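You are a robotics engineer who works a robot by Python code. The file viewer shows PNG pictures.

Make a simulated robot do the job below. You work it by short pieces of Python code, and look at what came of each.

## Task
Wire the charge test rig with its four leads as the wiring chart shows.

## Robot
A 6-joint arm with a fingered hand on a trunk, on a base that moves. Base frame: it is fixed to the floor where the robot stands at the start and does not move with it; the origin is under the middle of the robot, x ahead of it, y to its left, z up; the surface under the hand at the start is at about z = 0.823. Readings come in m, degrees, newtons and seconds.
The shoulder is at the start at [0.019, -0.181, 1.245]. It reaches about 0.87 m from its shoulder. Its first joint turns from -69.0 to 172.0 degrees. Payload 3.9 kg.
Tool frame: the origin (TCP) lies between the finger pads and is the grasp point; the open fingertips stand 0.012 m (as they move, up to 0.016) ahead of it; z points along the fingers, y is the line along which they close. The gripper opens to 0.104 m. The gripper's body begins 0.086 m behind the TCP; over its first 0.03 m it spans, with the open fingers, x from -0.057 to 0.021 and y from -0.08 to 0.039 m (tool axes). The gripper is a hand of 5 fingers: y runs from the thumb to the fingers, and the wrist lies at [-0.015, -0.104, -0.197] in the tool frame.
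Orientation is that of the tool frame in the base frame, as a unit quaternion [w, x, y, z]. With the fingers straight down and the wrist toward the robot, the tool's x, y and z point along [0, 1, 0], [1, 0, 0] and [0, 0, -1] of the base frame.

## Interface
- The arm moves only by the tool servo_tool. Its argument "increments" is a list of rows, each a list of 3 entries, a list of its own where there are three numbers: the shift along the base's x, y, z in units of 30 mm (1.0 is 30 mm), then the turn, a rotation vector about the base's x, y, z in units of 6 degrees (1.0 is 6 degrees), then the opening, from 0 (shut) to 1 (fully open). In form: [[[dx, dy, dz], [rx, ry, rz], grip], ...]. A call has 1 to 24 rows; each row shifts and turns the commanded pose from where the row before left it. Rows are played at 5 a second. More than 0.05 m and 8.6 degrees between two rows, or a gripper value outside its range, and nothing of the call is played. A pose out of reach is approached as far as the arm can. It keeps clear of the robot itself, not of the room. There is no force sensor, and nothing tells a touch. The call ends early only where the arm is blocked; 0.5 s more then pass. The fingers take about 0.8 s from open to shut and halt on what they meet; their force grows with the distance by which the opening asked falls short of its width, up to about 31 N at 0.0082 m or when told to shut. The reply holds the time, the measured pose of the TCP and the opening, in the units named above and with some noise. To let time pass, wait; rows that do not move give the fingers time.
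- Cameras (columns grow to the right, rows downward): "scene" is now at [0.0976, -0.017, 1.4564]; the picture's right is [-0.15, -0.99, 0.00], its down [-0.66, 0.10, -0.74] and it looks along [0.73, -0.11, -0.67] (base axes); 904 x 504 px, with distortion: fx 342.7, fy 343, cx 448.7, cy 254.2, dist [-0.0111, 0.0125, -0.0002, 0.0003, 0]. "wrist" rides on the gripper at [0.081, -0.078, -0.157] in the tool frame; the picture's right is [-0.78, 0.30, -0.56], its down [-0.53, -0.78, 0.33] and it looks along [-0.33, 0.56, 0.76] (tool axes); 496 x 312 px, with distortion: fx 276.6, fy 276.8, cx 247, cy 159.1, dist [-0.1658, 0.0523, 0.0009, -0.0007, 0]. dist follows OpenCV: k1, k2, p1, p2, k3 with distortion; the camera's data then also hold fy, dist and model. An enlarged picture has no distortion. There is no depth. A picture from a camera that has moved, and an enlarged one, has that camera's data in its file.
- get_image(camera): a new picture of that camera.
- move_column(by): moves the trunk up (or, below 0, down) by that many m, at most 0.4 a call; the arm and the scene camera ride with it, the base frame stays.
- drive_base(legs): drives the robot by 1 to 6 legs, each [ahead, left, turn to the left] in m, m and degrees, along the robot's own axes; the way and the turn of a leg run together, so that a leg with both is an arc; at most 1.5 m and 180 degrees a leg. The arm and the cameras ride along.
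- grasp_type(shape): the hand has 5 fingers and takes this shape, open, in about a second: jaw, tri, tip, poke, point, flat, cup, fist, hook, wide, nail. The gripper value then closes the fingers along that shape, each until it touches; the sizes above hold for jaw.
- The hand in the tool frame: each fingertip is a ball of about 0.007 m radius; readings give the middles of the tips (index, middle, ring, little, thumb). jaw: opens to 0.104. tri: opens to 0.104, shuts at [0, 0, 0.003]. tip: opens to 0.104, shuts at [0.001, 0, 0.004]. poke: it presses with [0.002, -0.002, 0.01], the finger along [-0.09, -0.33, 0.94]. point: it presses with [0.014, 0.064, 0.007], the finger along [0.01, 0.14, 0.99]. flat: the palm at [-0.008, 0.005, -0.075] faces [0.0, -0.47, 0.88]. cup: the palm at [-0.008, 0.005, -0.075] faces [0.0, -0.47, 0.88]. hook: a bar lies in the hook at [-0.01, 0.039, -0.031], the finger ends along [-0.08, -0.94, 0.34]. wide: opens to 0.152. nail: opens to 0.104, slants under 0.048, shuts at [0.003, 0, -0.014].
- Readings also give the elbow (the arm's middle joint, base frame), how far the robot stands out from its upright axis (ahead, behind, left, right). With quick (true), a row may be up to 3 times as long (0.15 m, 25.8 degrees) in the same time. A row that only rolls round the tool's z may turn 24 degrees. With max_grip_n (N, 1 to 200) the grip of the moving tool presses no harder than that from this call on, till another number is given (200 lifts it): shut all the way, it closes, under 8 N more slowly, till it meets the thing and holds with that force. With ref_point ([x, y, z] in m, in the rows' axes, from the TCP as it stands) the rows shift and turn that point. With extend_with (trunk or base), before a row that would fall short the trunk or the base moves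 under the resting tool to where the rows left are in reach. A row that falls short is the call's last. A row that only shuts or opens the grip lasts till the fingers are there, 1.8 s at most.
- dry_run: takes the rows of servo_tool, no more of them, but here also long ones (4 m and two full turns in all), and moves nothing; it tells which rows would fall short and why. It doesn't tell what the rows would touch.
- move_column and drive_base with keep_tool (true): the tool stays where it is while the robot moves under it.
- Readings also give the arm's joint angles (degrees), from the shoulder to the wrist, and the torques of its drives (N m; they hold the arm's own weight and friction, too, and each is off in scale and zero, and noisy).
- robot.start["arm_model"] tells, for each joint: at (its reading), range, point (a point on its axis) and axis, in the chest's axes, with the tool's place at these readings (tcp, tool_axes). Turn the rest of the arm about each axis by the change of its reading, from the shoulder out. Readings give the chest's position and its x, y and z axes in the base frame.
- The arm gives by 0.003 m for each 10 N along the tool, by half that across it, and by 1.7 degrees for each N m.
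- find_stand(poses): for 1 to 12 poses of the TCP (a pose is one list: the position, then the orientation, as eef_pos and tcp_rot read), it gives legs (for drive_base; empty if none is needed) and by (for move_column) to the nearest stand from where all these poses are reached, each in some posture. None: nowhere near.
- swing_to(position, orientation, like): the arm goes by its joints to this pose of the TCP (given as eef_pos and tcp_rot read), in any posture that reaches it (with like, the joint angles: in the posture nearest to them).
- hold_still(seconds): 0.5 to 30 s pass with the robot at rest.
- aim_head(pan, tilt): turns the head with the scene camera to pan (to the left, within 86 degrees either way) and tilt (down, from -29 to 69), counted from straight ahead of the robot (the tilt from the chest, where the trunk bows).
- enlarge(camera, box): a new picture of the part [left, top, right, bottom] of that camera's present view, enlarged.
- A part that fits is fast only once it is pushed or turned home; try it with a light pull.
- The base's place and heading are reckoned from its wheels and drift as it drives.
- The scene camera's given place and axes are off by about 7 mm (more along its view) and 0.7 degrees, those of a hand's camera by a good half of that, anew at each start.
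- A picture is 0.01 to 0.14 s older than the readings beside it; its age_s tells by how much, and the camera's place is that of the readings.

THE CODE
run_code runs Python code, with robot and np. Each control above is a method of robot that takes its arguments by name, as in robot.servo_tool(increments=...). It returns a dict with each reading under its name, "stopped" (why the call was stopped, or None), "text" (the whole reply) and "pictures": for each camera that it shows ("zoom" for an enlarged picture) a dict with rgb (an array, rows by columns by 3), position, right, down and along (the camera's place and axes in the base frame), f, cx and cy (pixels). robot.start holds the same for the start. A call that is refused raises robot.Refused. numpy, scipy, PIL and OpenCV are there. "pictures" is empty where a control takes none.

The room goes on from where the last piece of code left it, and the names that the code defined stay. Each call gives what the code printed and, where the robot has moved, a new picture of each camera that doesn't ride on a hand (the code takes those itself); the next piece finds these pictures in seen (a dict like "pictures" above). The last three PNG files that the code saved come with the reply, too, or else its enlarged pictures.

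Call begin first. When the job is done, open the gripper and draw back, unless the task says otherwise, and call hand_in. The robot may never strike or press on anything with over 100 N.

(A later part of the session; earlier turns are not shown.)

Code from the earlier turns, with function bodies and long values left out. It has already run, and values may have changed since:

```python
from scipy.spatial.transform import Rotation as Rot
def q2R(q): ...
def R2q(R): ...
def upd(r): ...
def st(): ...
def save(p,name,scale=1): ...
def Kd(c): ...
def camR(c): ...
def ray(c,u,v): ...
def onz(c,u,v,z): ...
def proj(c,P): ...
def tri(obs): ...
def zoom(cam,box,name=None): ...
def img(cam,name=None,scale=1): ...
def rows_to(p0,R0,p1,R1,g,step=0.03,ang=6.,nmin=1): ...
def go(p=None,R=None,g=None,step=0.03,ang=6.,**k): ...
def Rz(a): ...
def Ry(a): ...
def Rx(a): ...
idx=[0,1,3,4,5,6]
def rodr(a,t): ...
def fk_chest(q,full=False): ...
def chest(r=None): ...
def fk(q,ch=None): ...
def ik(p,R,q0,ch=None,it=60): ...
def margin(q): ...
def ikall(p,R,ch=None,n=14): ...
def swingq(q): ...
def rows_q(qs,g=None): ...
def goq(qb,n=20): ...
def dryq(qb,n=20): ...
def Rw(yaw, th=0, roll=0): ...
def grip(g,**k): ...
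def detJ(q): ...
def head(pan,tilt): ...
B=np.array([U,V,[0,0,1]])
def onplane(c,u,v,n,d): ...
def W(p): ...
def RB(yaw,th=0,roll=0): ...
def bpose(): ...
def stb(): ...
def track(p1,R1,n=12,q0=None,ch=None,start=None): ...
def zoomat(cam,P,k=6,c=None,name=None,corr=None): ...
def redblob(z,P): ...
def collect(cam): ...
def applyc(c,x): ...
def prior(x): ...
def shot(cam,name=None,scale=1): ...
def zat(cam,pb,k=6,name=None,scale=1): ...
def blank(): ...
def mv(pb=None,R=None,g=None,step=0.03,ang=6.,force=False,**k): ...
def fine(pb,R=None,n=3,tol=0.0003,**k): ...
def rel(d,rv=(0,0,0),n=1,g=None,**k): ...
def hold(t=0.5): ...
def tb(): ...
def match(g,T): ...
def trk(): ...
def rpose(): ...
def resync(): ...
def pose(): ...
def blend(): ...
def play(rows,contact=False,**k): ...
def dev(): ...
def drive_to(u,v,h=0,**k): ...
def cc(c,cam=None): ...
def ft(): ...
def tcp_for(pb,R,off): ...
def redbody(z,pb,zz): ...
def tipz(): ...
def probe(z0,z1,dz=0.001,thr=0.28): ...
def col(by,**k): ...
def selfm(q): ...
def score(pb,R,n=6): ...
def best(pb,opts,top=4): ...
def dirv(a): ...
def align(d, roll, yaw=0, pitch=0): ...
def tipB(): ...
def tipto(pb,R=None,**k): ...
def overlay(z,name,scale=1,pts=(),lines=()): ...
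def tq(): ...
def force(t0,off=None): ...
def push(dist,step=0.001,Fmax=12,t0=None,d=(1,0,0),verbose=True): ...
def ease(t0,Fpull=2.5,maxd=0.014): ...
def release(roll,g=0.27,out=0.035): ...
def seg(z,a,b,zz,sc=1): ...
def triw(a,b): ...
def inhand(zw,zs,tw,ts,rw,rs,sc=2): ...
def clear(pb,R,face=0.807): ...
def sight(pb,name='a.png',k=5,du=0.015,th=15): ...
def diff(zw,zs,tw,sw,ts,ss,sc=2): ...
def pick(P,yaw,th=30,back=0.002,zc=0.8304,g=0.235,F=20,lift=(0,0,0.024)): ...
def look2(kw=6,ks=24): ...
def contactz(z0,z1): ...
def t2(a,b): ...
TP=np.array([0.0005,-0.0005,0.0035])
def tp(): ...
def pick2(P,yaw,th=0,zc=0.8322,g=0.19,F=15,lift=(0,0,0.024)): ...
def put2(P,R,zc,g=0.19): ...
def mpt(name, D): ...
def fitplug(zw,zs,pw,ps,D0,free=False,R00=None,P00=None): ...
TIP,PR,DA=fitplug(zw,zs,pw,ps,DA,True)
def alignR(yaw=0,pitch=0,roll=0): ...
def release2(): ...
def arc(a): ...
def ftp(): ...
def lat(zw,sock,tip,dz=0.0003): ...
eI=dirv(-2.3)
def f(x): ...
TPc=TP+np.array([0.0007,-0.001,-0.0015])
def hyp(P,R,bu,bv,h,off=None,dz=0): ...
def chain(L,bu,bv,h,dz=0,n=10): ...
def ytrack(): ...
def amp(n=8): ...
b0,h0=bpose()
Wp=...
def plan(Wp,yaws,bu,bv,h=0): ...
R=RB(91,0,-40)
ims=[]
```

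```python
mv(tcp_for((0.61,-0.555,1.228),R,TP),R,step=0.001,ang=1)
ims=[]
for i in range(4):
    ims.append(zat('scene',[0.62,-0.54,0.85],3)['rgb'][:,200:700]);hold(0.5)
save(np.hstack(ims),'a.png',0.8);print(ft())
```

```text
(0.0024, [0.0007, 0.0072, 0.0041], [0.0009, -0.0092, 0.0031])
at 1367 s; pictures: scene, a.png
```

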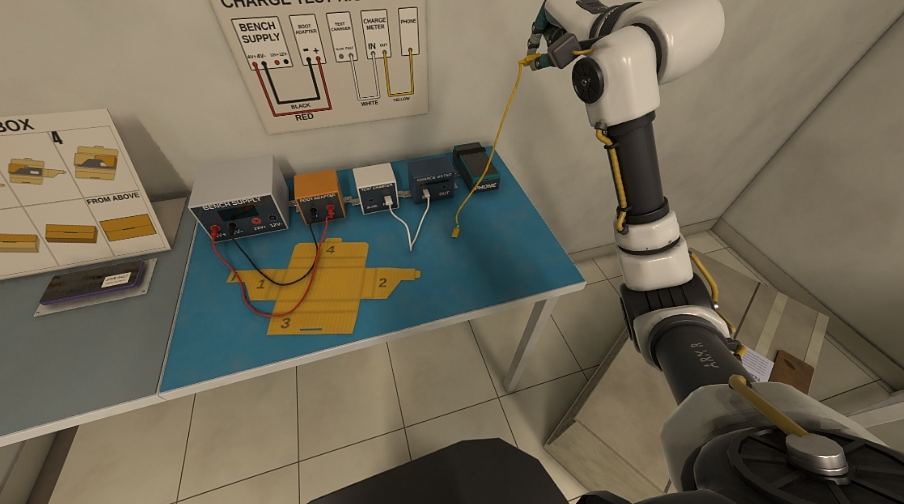

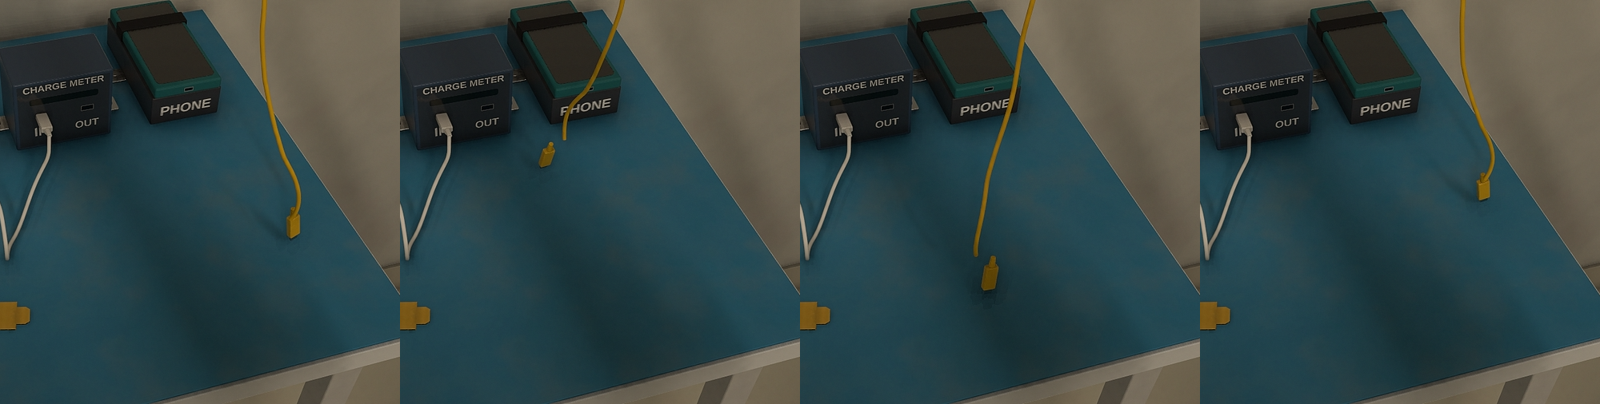

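```python
mv(tcp_for((0.61,-0.555,1.21),R,TP),R,step=0.001,ang=1)
ims=[]
for i in range(4):
    ims.append(zat('scene',[0.62,-0.54,0.85],3)['rgb'][:,200:700]);hold(0.5)
save(np.hstack(ims),'a.png',0.8);print(ft())
```

```text
(0.003, [0.0007, 0.0072, 0.0041], [0.0009, -0.0092, 0.0031])
at 1376 s; pictures: scene, a.png
```

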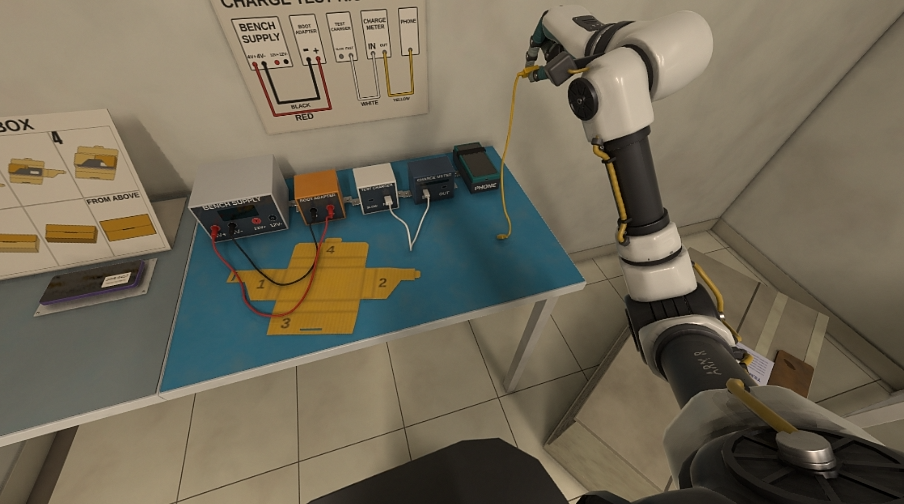

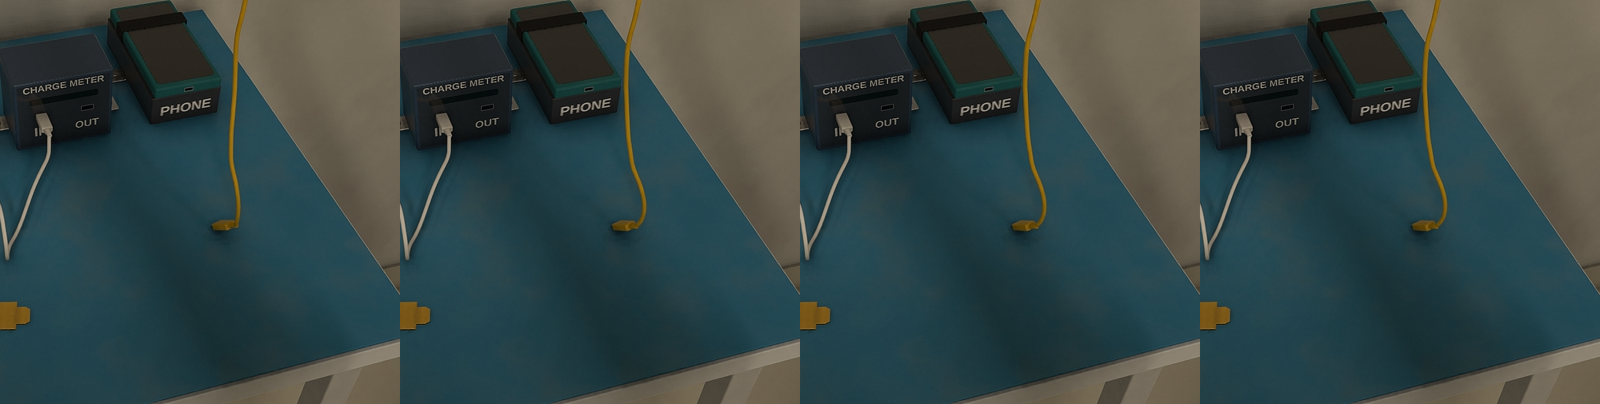

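```python
zs=zat('scene',[0.635,-0.56,0.835],20,'a.png')
print(B@onz(zs,452,253,0.8232))
```

```text
[ 0.6454 -0.5655  0.8232]
at 1376 s; pictures: a.png
```

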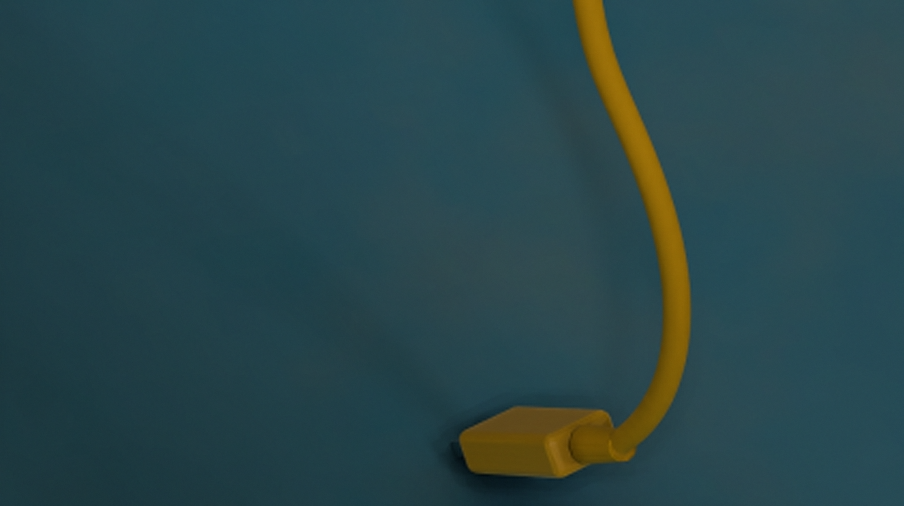

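```python
for P,o in [((0.57,-0.57,1.20),(96,0,-30)),((0.545,-0.57,1.17),(102,0,-20)),((0.52,-0.55,1.12),(110,0,-15))]:
    R=RB(*o);mv(tcp_for(P,R,TP),R,step=0.005,ang=2)
hold();print(ft())
zs=zat('scene',[0.58,-0.54,0.85],5,'a.png')
```

```text
(0.003, [0.0007, 0.0072, 0.0041], [0.0009, -0.0092, 0.0031])
at 1384 s; pictures: scene, a.png
```

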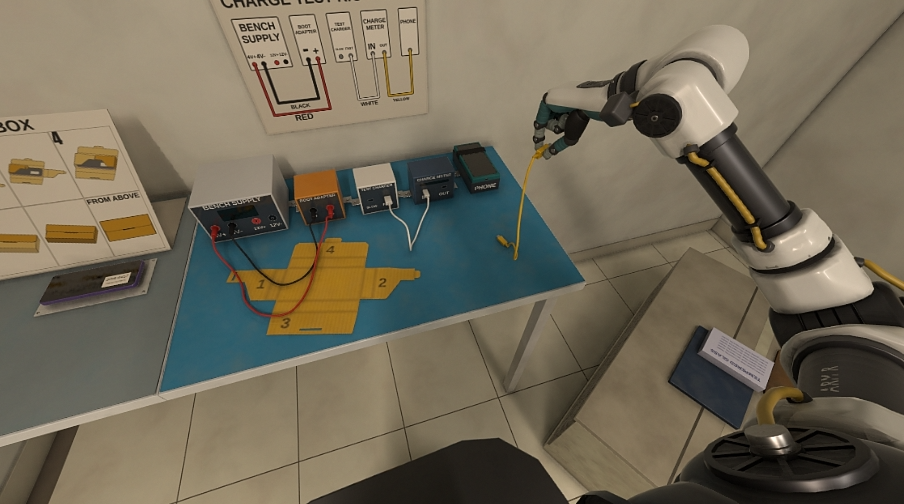

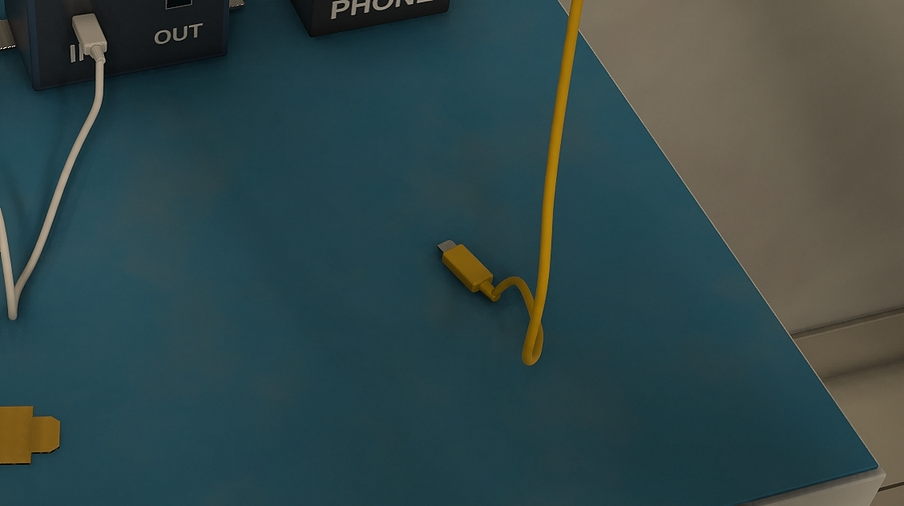

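```python
for P,o in [((0.515,-0.47,1.05),(120,0,-10)),((0.52,-0.42,0.97),(135,0,-10)),((0.56,-0.43,0.90),(155,0,-8))]:
    R=RB(*o);mv(tcp_for(P,R,TP),R,step=0.008,ang=3)
hold();print(ft());stb()
zs=zat('scene',[0.55,-0.48,0.85],4,'a.png')
b0,h0=bpose()
for bu,bv in [(0.08,-0.2),(0.11,-0.2),(0.13,-0.2)]:
    print(chain([((0.60,-0.46,0.87),(175,0,0)),((0.62,-0.475,0.833),(186,0,0))],bu,bv,0))
```

```text
(0.0024, [0.0007, 0.0072, 0.0041], [0.001, -0.0092, 0.0032])
t 1393.8 tcpB [ 0.5605 -0.4302  0.9035] w 0.0024 J [ 32.5  20.1  89.   59.8 -95.6 -52.8] baseB [ 0.0195 -0.1935] 0.0 chestz 1.2494
('[m7 e0 s33 v0.095] [m7 e0 s33 v0.055]', array([  49.,   15.,   51.,   48., -107.,  -98.]))
('[m6 e0 s33 v0.105] [m5 e0 s33 v0.078]', array([  40.,   17.,   66.,   53., -110.,  -91.]))
('[m6 e0 s34 v0.108] [m4 e0 s33 v0.089]', array([  35.,   19.,   74.,   56., -111.,  -88.]))
at 1394 s; pictures: scene, a.png
```

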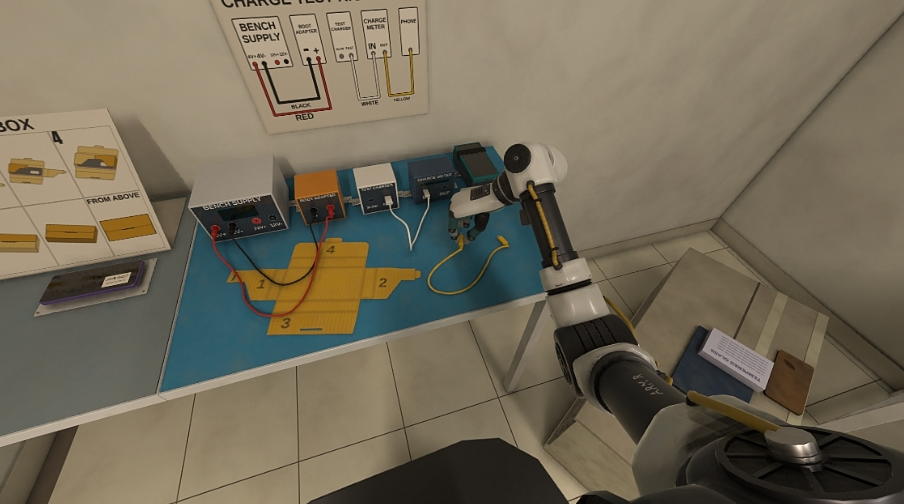

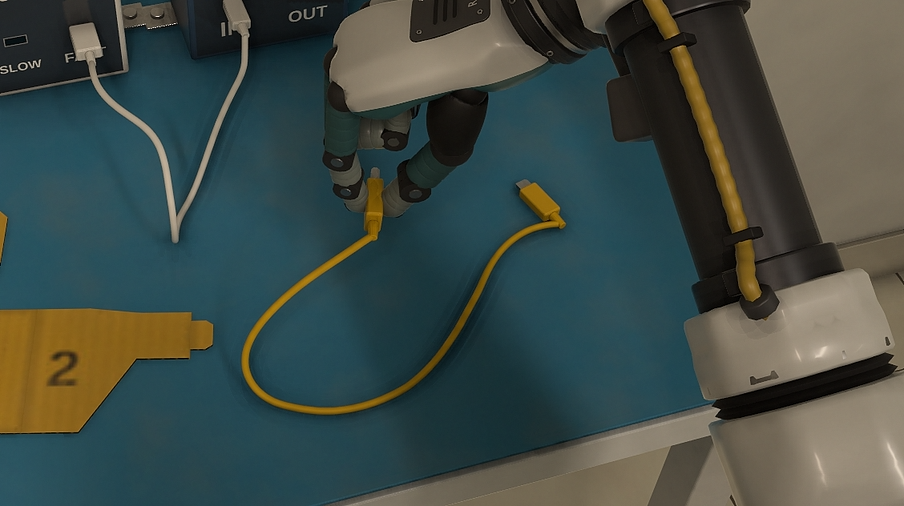

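```python
rel([-0.02,-0.02,0],n=3)
drive_to(0.10,-0.2,0)
R=RB(182,0,0);mv(tcp_for((0.635,-0.47,0.85),R,TP),R,step=0.008,ang=3);hold();stb()
zw=zat('wrist',tp(),6,'a.png',2);zs=zat('scene',tp(),20,'b.png')
```

```text
t 1397.4 tcpB [ 0.5405 -0.4502  0.9035] w 0.0024 J [ 28.9  25.1  92.9  64.8 -94.6 -51.7] baseB [ 0.0973 -0.2001] -0.3 chestz 1.2485
t 1400.3 tcpB [ 0.6358 -0.4691  0.8531] w 0.0024 J [  44.4   16.    62.6   50.8 -108.6  -87.9] baseB [ 0.0972 -0.2001] -0.3 chestz 1.2491
at 1400 s; pictures: scene, a.png, b.png
```

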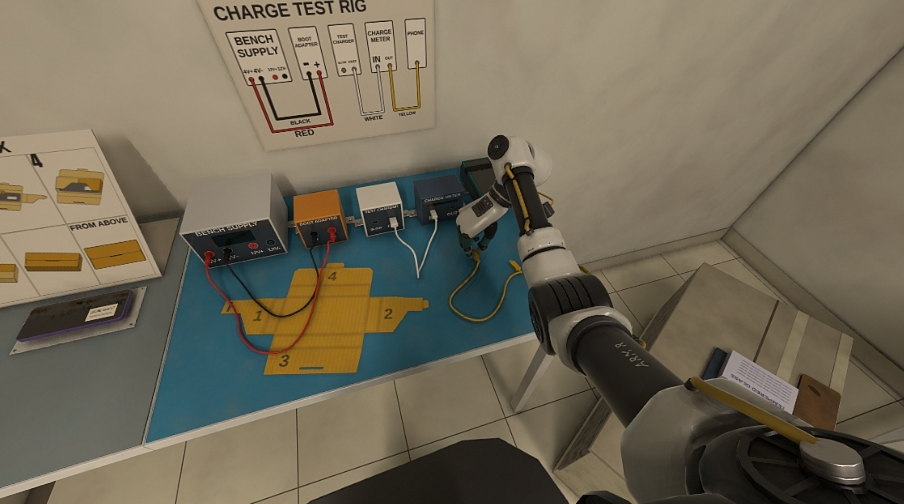

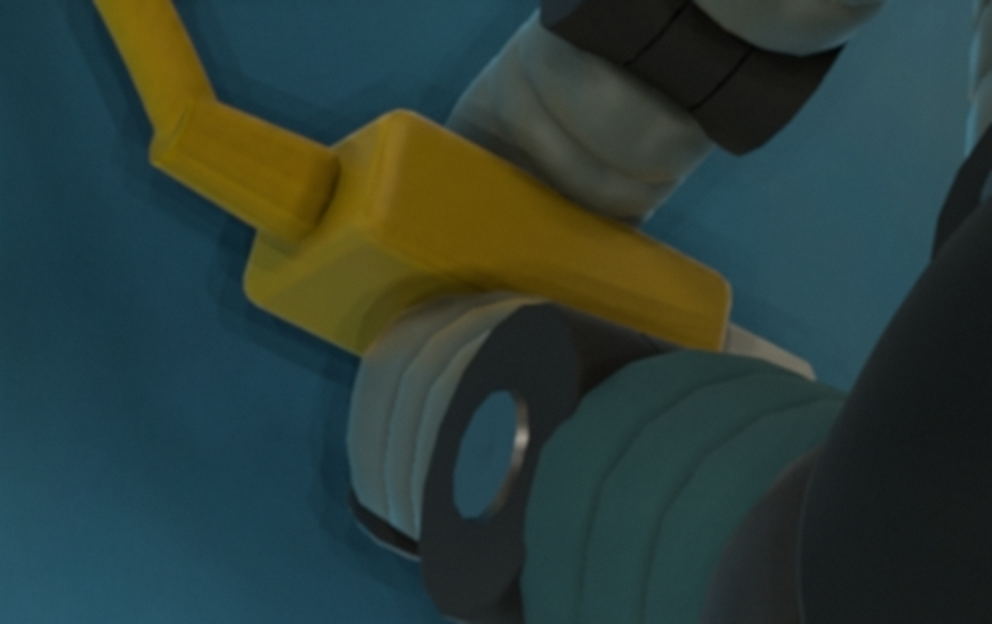

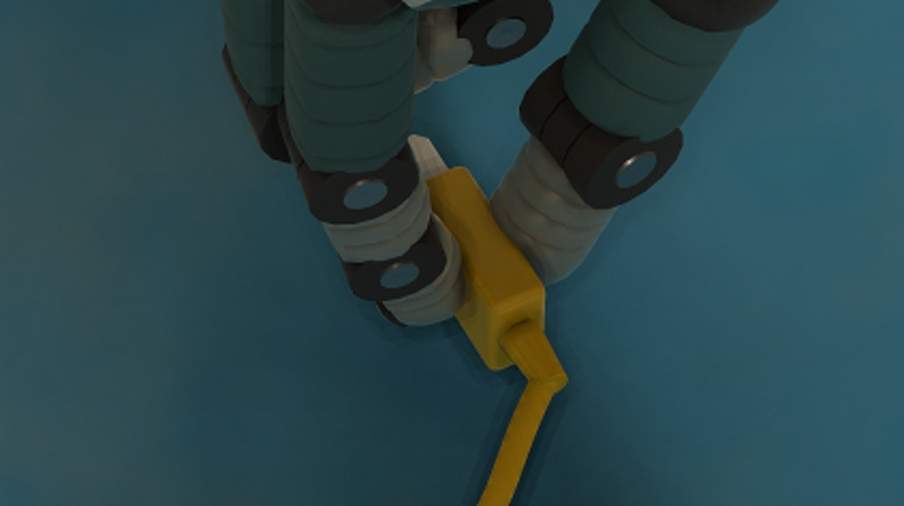

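```python
pw={'rLB':(400,105),'rLT':(368,228),'rRT':(241,293),'fLB':(734,277)}
ps={'fLB':(426,177),'fLT':(465,164),'rLT':(547,284),'rLB':(493,305),'rRB':(490,373)}
R00=Rot.from_euler('x',90,degrees=True).as_matrix()
a_,b_,_=fitplug(zw,zs,pw,ps,DA,False,R00,tp()+[0.022,0,0.0])
p,R=pose();Tp=B@(p+R@a_);Rp=B@R@b_;print('centre',Tp-0.0213*Rp[:,0],'pinch',tp())
```

```text
tip [ 0.6533 -0.4695  0.855 ] yaw,pitch(+down),roll [ 4.7 -1.8 87.7] skew 3.1 dims [ 8.9 13.3  3.9  1.8 24.7 15.3  7.6] rms 0.44 max 1.1
centre [ 0.632  -0.4713  0.8544] pinch [ 0.6353 -0.4696  0.8496]
at 1400 s; pictures: none, as the robot has not moved
```

```python
R=RB(182,0,0)
put2((0.635,-0.47),R,0.8316)
zs=zat('scene',[0.635,-0.47,0.83],12,'b.png')
```

```text
at 1407 s; pictures: scene, a.png, b.png
```

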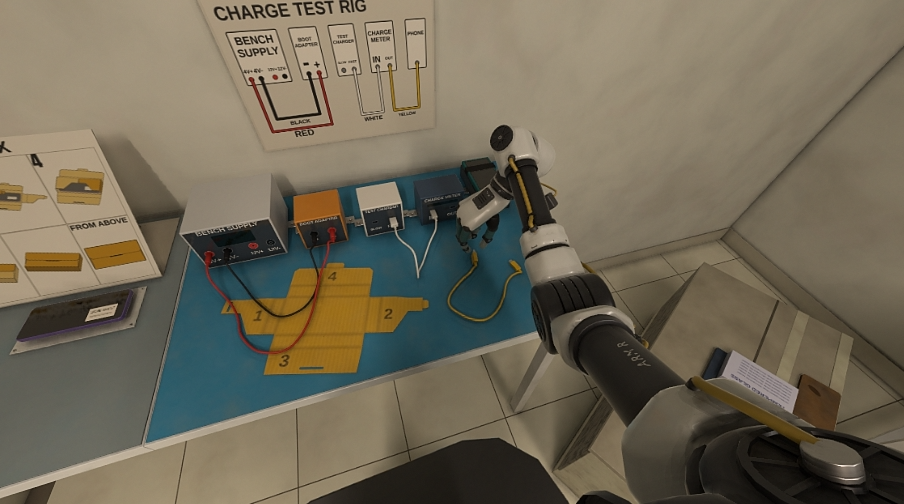

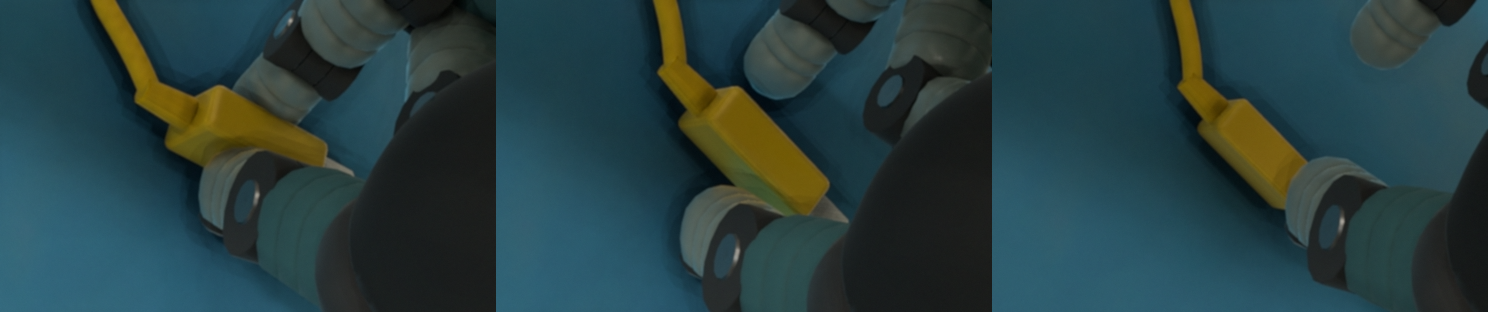

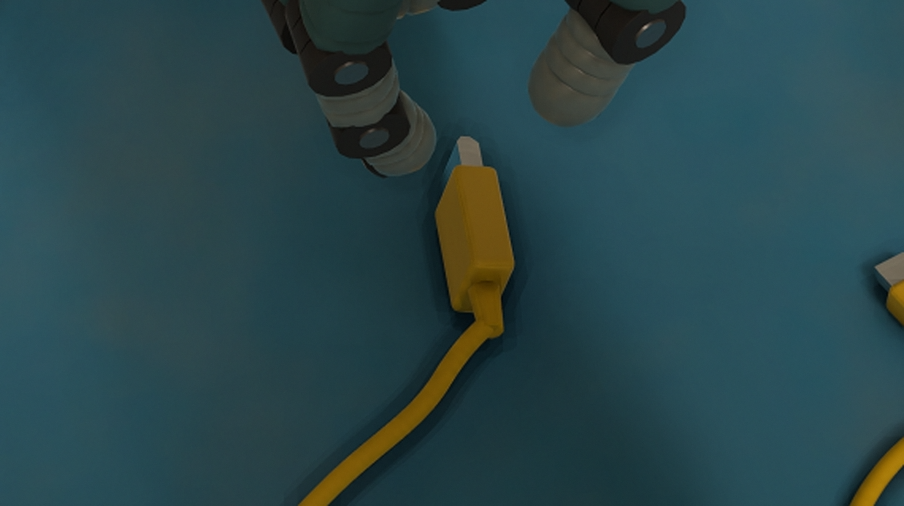

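```python
rel([0,0,0.03],n=3);hold(1)
zs=zat('scene',[0.635,-0.47,0.83],24,'b.png');zw=zat('wrist',[0.635,-0.47,0.83],6,'a.png',2)
```

```text
at 1409 s; pictures: scene, b.png, a.png
```

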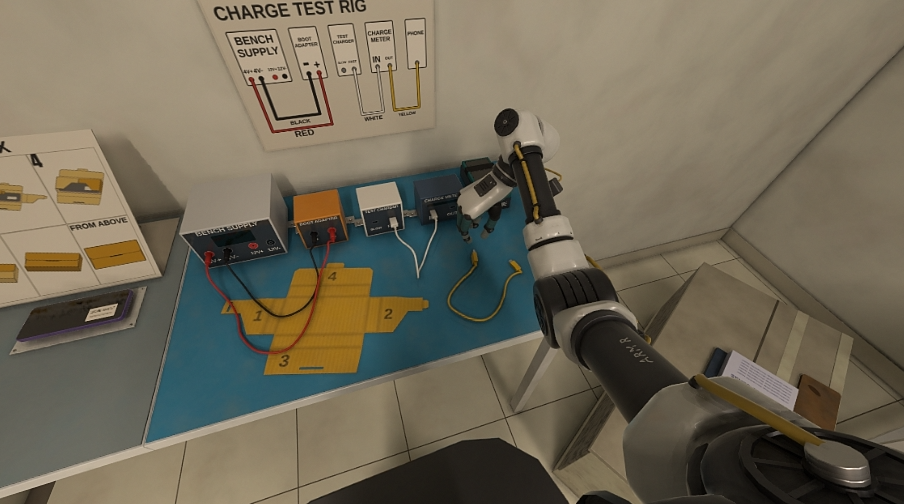

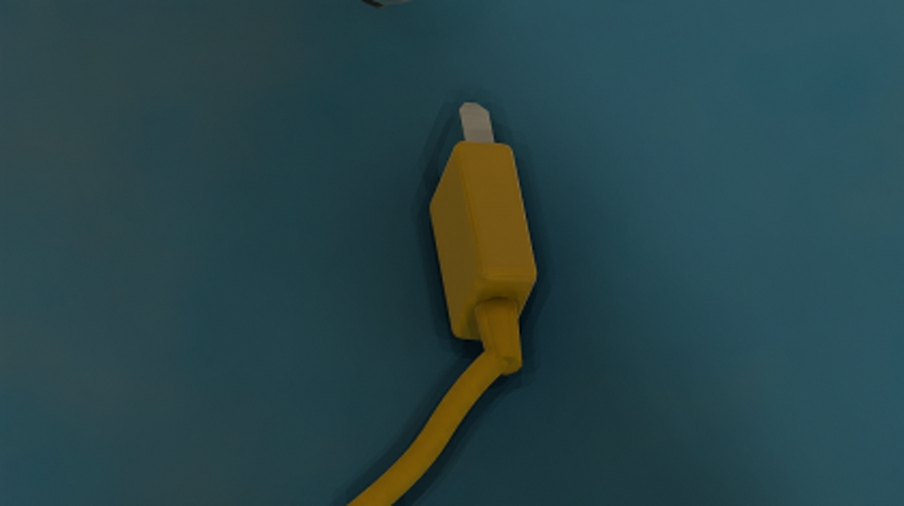

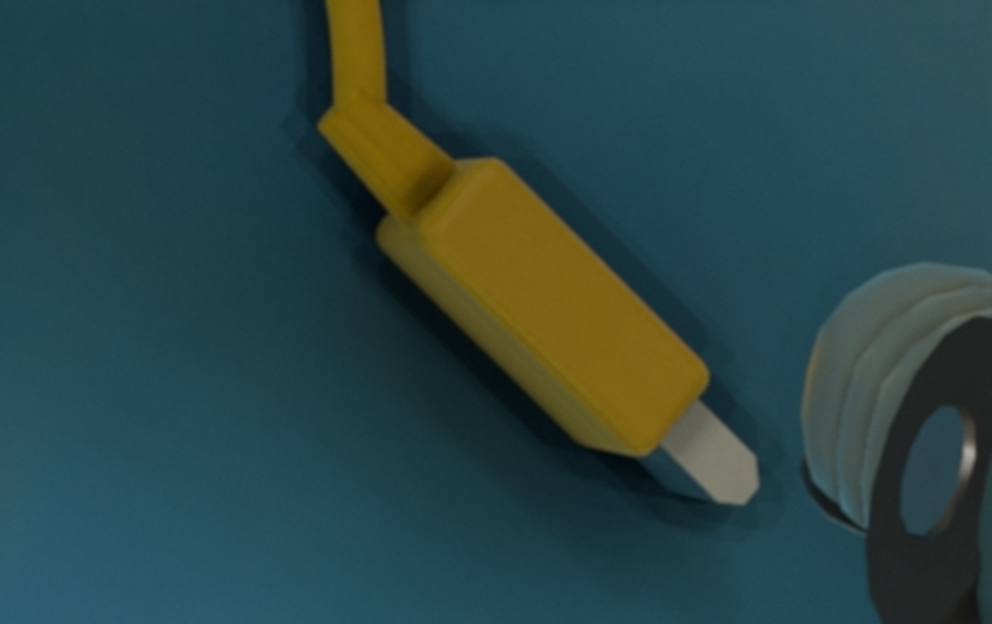

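```python
pw={'rLB':(497,154),'rLT':(420,236),'rRT':(372,232),'fLB':(714,377),'fLT':(644,460),'fRT':(578,444)}
ps={'fLB':(458,140),'fLT':(512,142),'rLT':(538,277),'rLB':(481,277),'rRB':(453,339),'fRB':(428,207)}
a_,b_,_=fitplug(zw,zs,pw,ps,DA,True,R00,np.array([0.655,-0.475,0.831]))
p,R=pose();Tp=B@(p+R@a_);Rp=B@R@b_;PA=Tp-0.0213*Rp[:,0];print('centre',PA)
for bu,bv in [(0.12,-0.15),(0.13,-0.10),(0.13,-0.05)]:
    print(bu,bv,chain([((0.62,-0.47,0.9),(90,10,0)),((0.62,-0.47,0.88),(30,30,0)),((0.635,-0.47,0.833),(-15,35,8)),((0.635,-0.47,0.89),(-15,35,8)),((0.70,-0.48,0.89),(0,35,80)),((0.77,-0.465,0.87),(-3,35,90))],bu,bv,0,dz=-0.04))
```

```text
tip [ 0.6554 -0.4767  0.8379] yaw,pitch(+down),roll [-14.4   0.2 102.3] skew 4.4 dims [ 8.9 13.3  3.9  1.8 24.8 15.2  8.2] rms 0.21 max 0.61
centre [ 0.6348 -0.4714  0.8379]
0.12 -0.15 ('[m5 e0 s41 v0.087] [m26 e0 s19 v0.086] [m19 e0 s5 v0.109] [m19 e0 s5 v0.137] [m13 e0 s48 v0.096] [m35 e0 s43 v0.064]', array([ 40.,  28.,  58.,  70., -77., 112.]))
0.13 -0.1 ('[m5 e0 s53 v0.074] [m27 e0 s32 v0.072] [m27 e0 s13 v0.095] [m19 e0 s15 v0.129] [m14 e0 s54 v0.083] [m35 e0 s48 v0.045]', array([ 45.,  32.,  48.,  74., -79., 104.]))
0.13 -0.05 ('[m5 e0 s61 v0.067] [m30 e0 s44 v0.061] [m28 e0 s22 v0.085] [m19 e0 s24 v0.121] [m17 e0 s57 v0.066] [m25 e22 s53 v0.009]', array([ 56.,  34.,  27.,  72., -82.,  92.]))
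at 1409 s; pictures: none, as the robot has not moved
```

```python
R=RB(130,0,0);mv(tcp_for((0.61,-0.47,0.91),R,TP),R,step=0.02)
R=RB(80,12,0);mv(tcp_for((0.60,-0.50,0.91),R,TP),R,step=0.02)
drive_to(0.135,-0.125,0);col(-0.06);head(-24,44)
```

```text
t 1415.2 tcpB [ 0.6003 -0.5014  0.9131] w 0.0214 J [ 15.   22.1 112.6  23.5 -85.6  22.9] baseB [ 0.1379 -0.1284] 0.1 chestz 1.2473
t 1416.5 tcpB [ 0.6399 -0.4258  0.8536] w 0.0214 J [ 15.4  23.5 115.3  24.3 -86.2  24.4] baseB [ 0.1379 -0.1286] 0.1 chestz 1.1874
at 1418 s; pictures: scene
```

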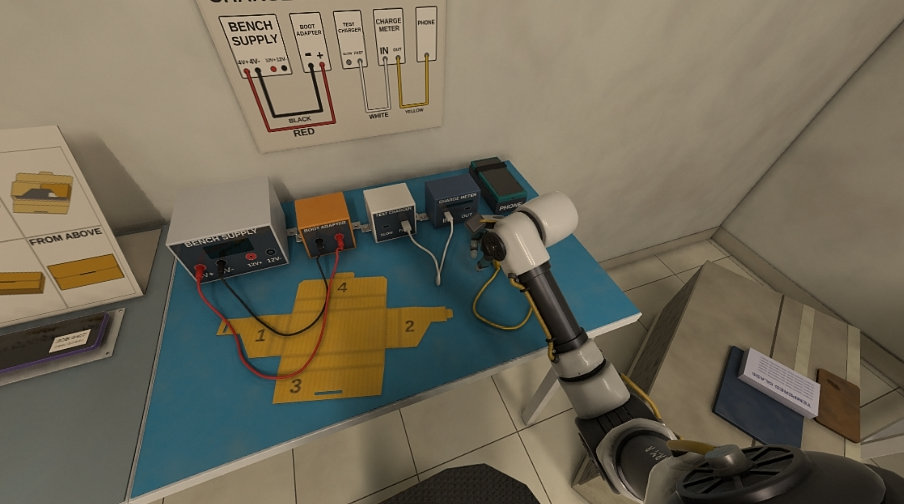

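```python
rel([0,0,0.05],n=3)
R=RB(30,28,0);mv(tcp_for((0.63,-0.47,0.90),R,TP),R,step=0.02)
R=RB(-14,35,5);mv(tcp_for((0.635,-0.465,0.872),R,TP),R,step=0.02);hold();stb()
zw=zat('wrist',[0.635,-0.47,0.833],4,'a.png',2)
```

```text
t 1423.4 tcpB [ 0.6328 -0.4649  0.8745] w 0.0214 J [ 18.9  -2.6 106.2 -42.6 -95.1 103.6] baseB [ 0.1377 -0.1286] 0.1 chestz 1.1879
at 1423 s; pictures: scene, a.png
```

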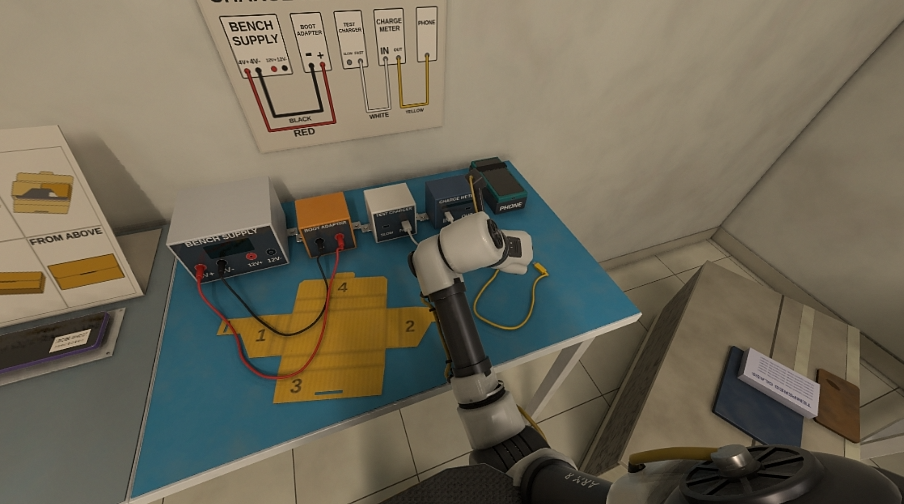

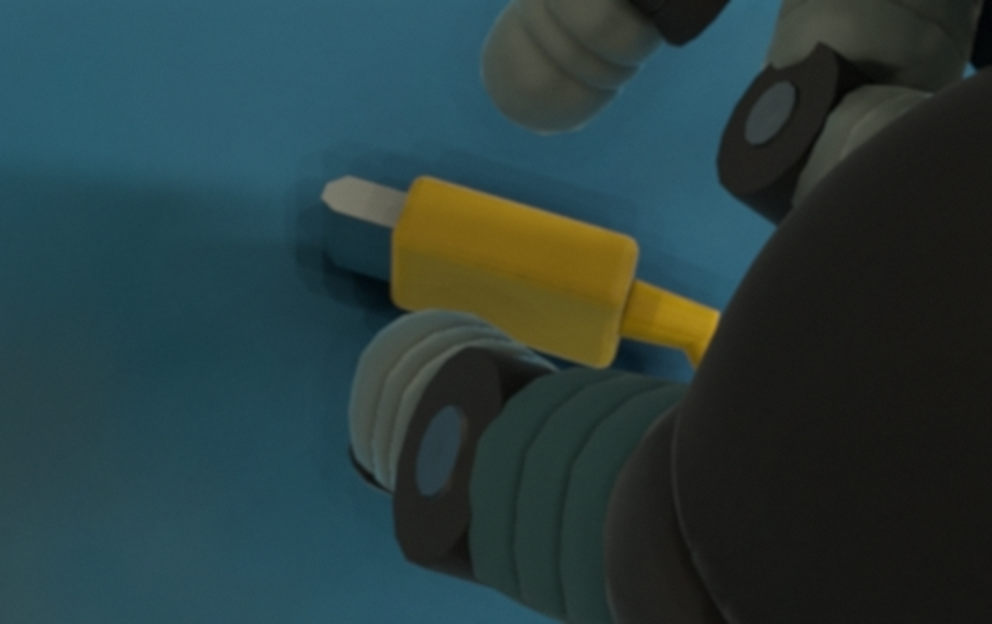

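```python
A,C,yawA=seg(zw,(405,205),(632,273),0.8392,2);print(A,C,yawA,np.linalg.norm(A-C))
Pc=(A+C)/2-0.002*dirv(yawA)+0.0016*dirv(yawA+90)
R=RB(yawA-2,35,6)
grip(0.2,max_grip_n=200)
mv(tcp_for([Pc[0],Pc[1],0.85],R,TPc),R,step=0.008)
a=zat('wrist',[Pc[0],Pc[1],0.833],4)
mv(tcp_for([Pc[0],Pc[1],0.8332],R,TPc),R,step=0.004);hold()
b=zat('wrist',tp(),4);print(tp(),dev())
save(np.hstack([a['rgb'],b['rgb']]),'a.png',1.7)
```

```text
[ 0.6452 -0.4784  0.8392] [ 0.6203 -0.4721  0.8392] -14.241817622968803 0.02565861148384565
[ 0.6313 -0.4742  0.8318] [ 0.2 -0.3  1.7]
at 1427 s; pictures: scene, a.png
```

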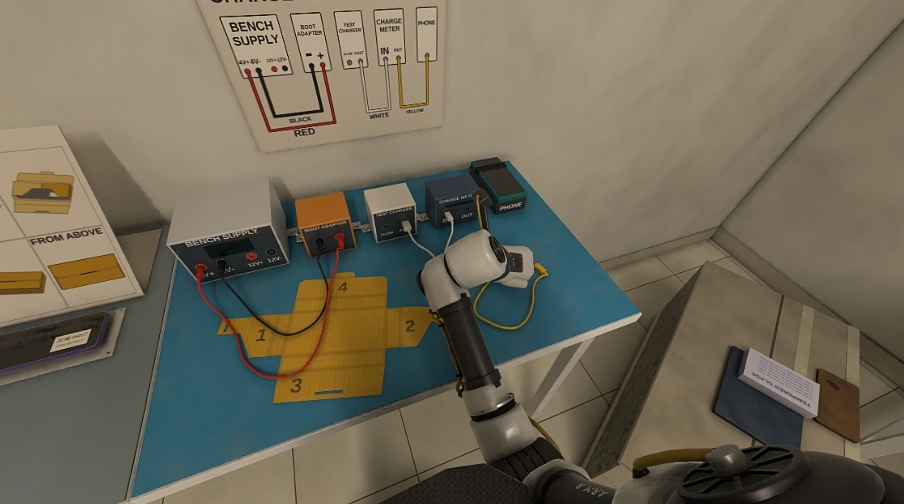

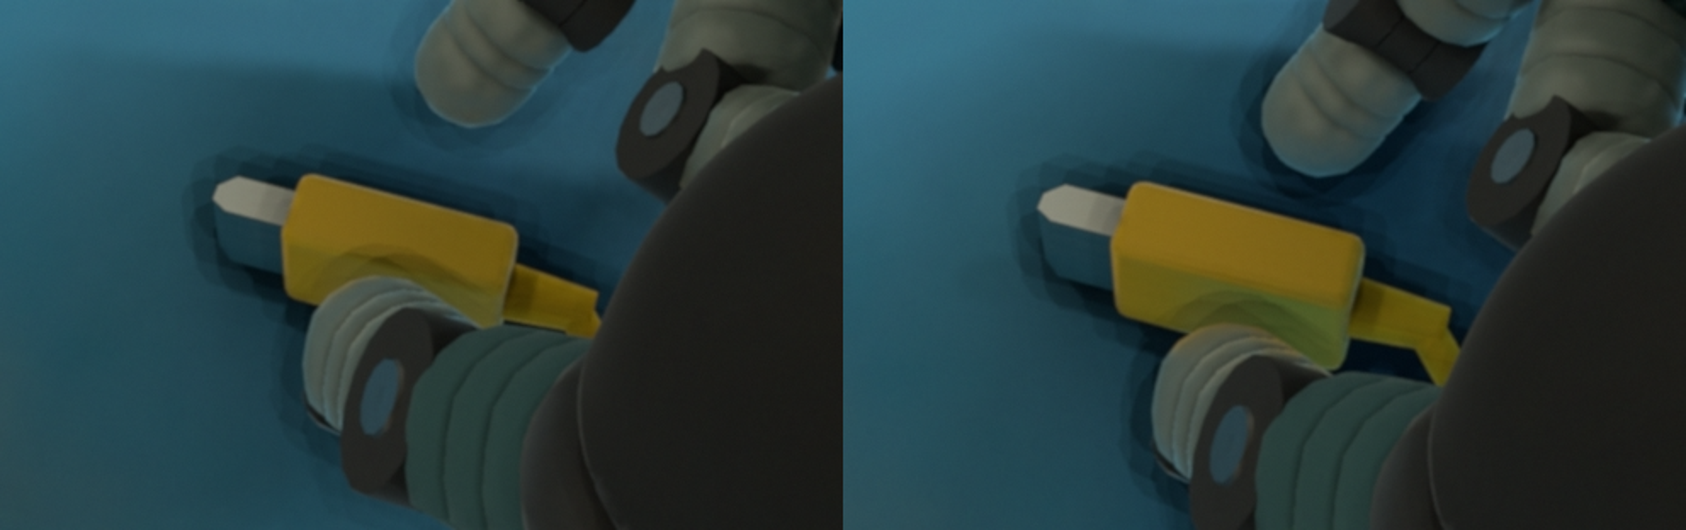

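```python
grip(0,max_grip_n=5);hold();print(ft())
a=zat('wrist',tp(),4)
rel([0,0,0.024],n=4);grip(0,max_grip_n=22);print(ft())
b=zat('wrist',tp(),4)
R=RB(-10,35,10);mv(tcp_for((0.65,-0.48,0.89),R,TP),R,step=0.012,ang=4)
R=RB(-3,35,45);mv(tcp_for((0.68,-0.48,0.895),R,TP),R,step=0.012,ang=5)
R=RB(0,35,82);mv(tcp_for((0.725,-0.472,0.88),R,TP),R,step=0.012,ang=5);hold();print(ft());stb()
save(np.hstack([a['rgb'],b['rgb']]),'c.png',1.5)
zw=zat('wrist',tp()+[0.008,0,0],5,'a.png',2);zs=zat('scene',tp()+[0.025,0,0],16,'b.png')
```

```text
(0.0003, [0.0007, 0.0076, 0.0047], [-0.0001, -0.0106, 0.0029])
(0.0024, [0.0018, 0.0093, 0.0053], [0.0007, -0.0103, 0.0037])
(0.0021, [0.002, 0.0091, 0.0049], [0.0015, -0.0088, 0.0024])
t 1437.5 tcpB [ 0.7225 -0.4746  0.8796] w 0.0021 J [ 27.2  39.8  84.9  75.  -79.9 122.6] baseB [ 0.1377 -0.1286] 0.1 chestz 1.1874
at 1437 s; pictures: scene, c.png, a.png, b.png
```

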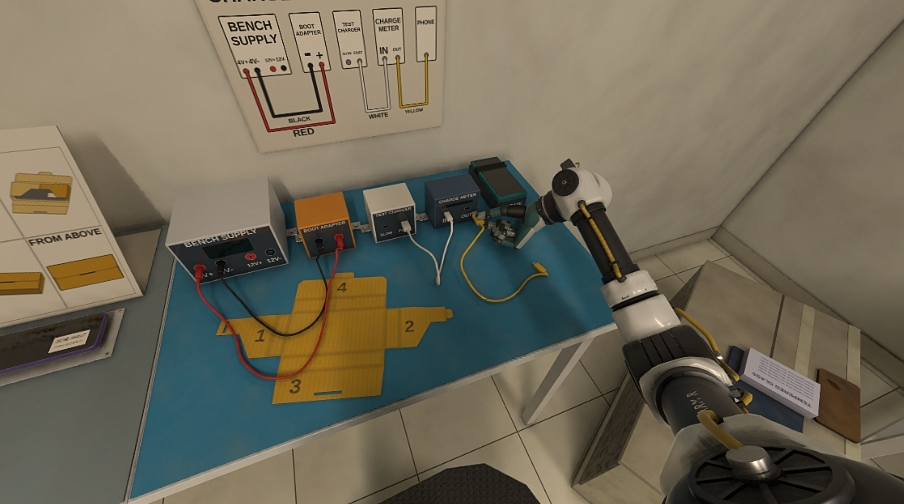

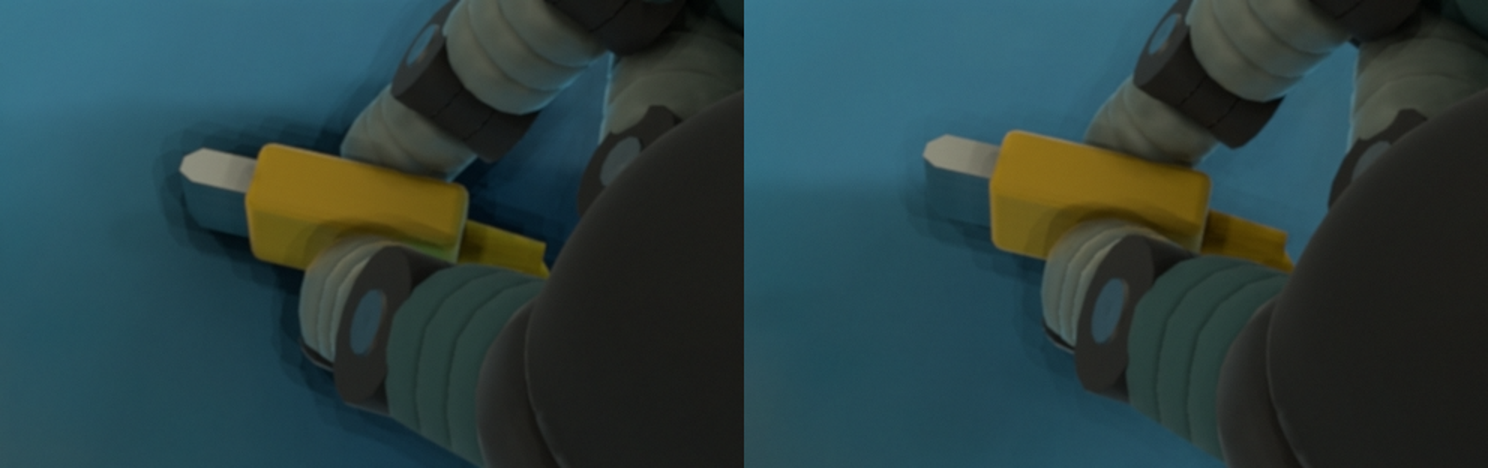

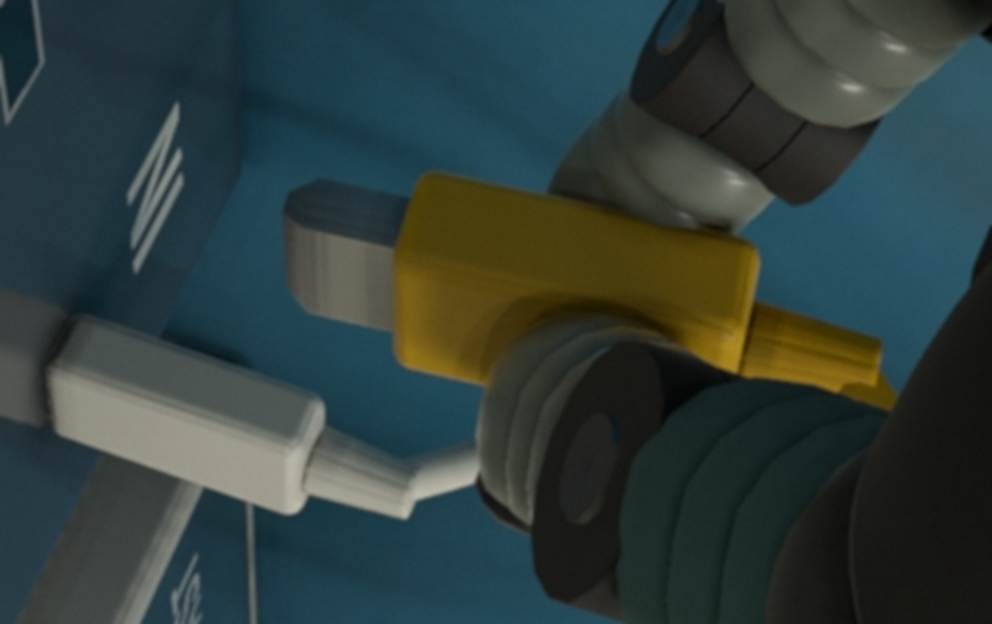

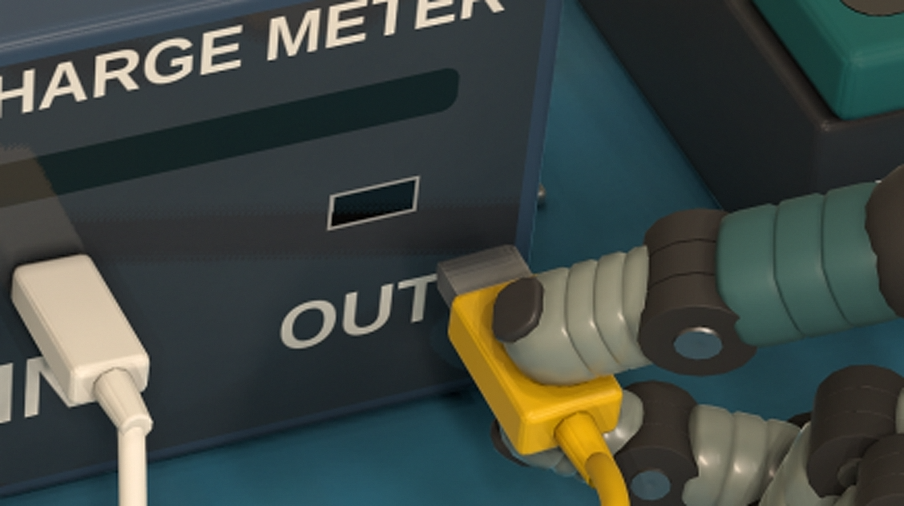

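```python
pw={'fRB':(424,168),'fRT':(398,252),'fLT':(395,364),'rRB':(762,243),'cRB':(322,180),'cRT':(299,226),'cLT':(309,313),'mRB':(410,196),'mRT':(395,247),'mLT':(393,332)}
ps={'cLT':(443,271),'cRT':(517,251),'fLT':(451,296),'fLB':(447,336),'rLT':(520,416),'rLB':(517,458),'rRT':(624,392),'rRB':(621,429)}
TIP,PR,DA2=fitplug(zw,zs,pw,ps,DA,True)
DIR=PR[:,0].copy()
zw2=zat('wrist',[0.785,-0.465,0.869],5,'a.png',2)
R=alignR(-2.3,0,0)
print(np.round(B@R,3))
```

```text
tip [ 0.7491 -0.474   0.8805] yaw,pitch(+down),roll [-1.7 -4.1 -1.4] skew 1.4 dims [ 8.9 12.   4.3  1.8 25.1 16.   7.8] rms 0.24 max 0.5
[[ 0.817 -0.071  0.573]
 [-0.577 -0.113  0.809]
 [ 0.007 -0.991 -0.133]]
at 1437 s; pictures: a.png
```

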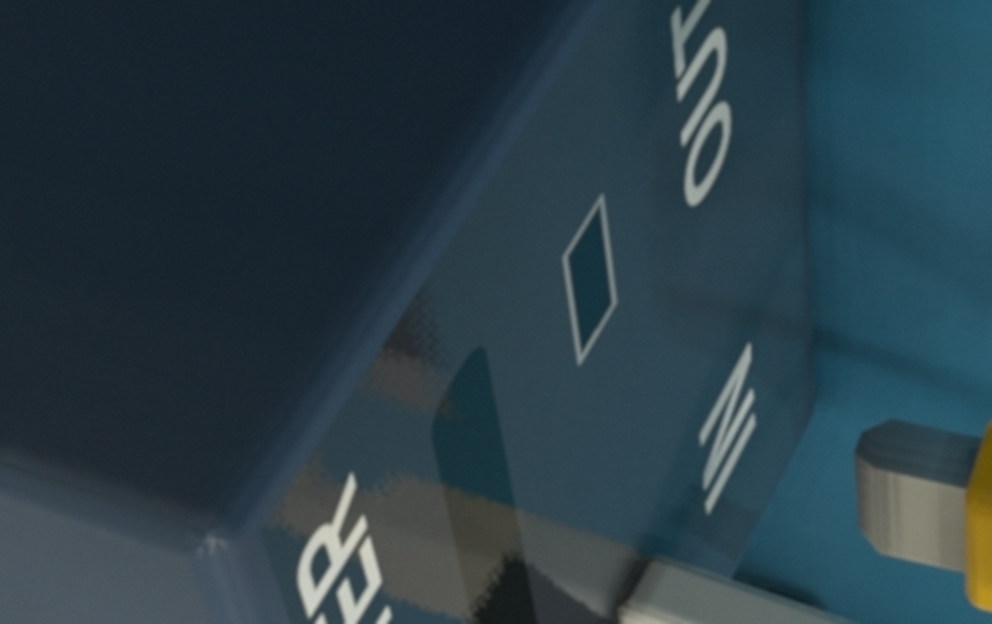

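```python
P,e_=triw((zw2,590.75/2,280.25/2),(zs,374,202.5));SOCK=B@P;print(SOCK,e_)
print(clear(tcp_for(SOCK,R,TIP),R,SOCK[0]))
tipto(SOCK-0.02*eI+[0,0,0.003],R,step=0.006,ang=2);tipto(SOCK-0.006*eI,R,step=0.004);hold()
zw,zs=look2(8,30)
```

```text
[ 0.7769 -0.4724  0.8693] [-0.0005 -0.0001 -0.0005]
(0.0021, 0.0217)
at 1440 s; pictures: scene, a.png, b.png
```

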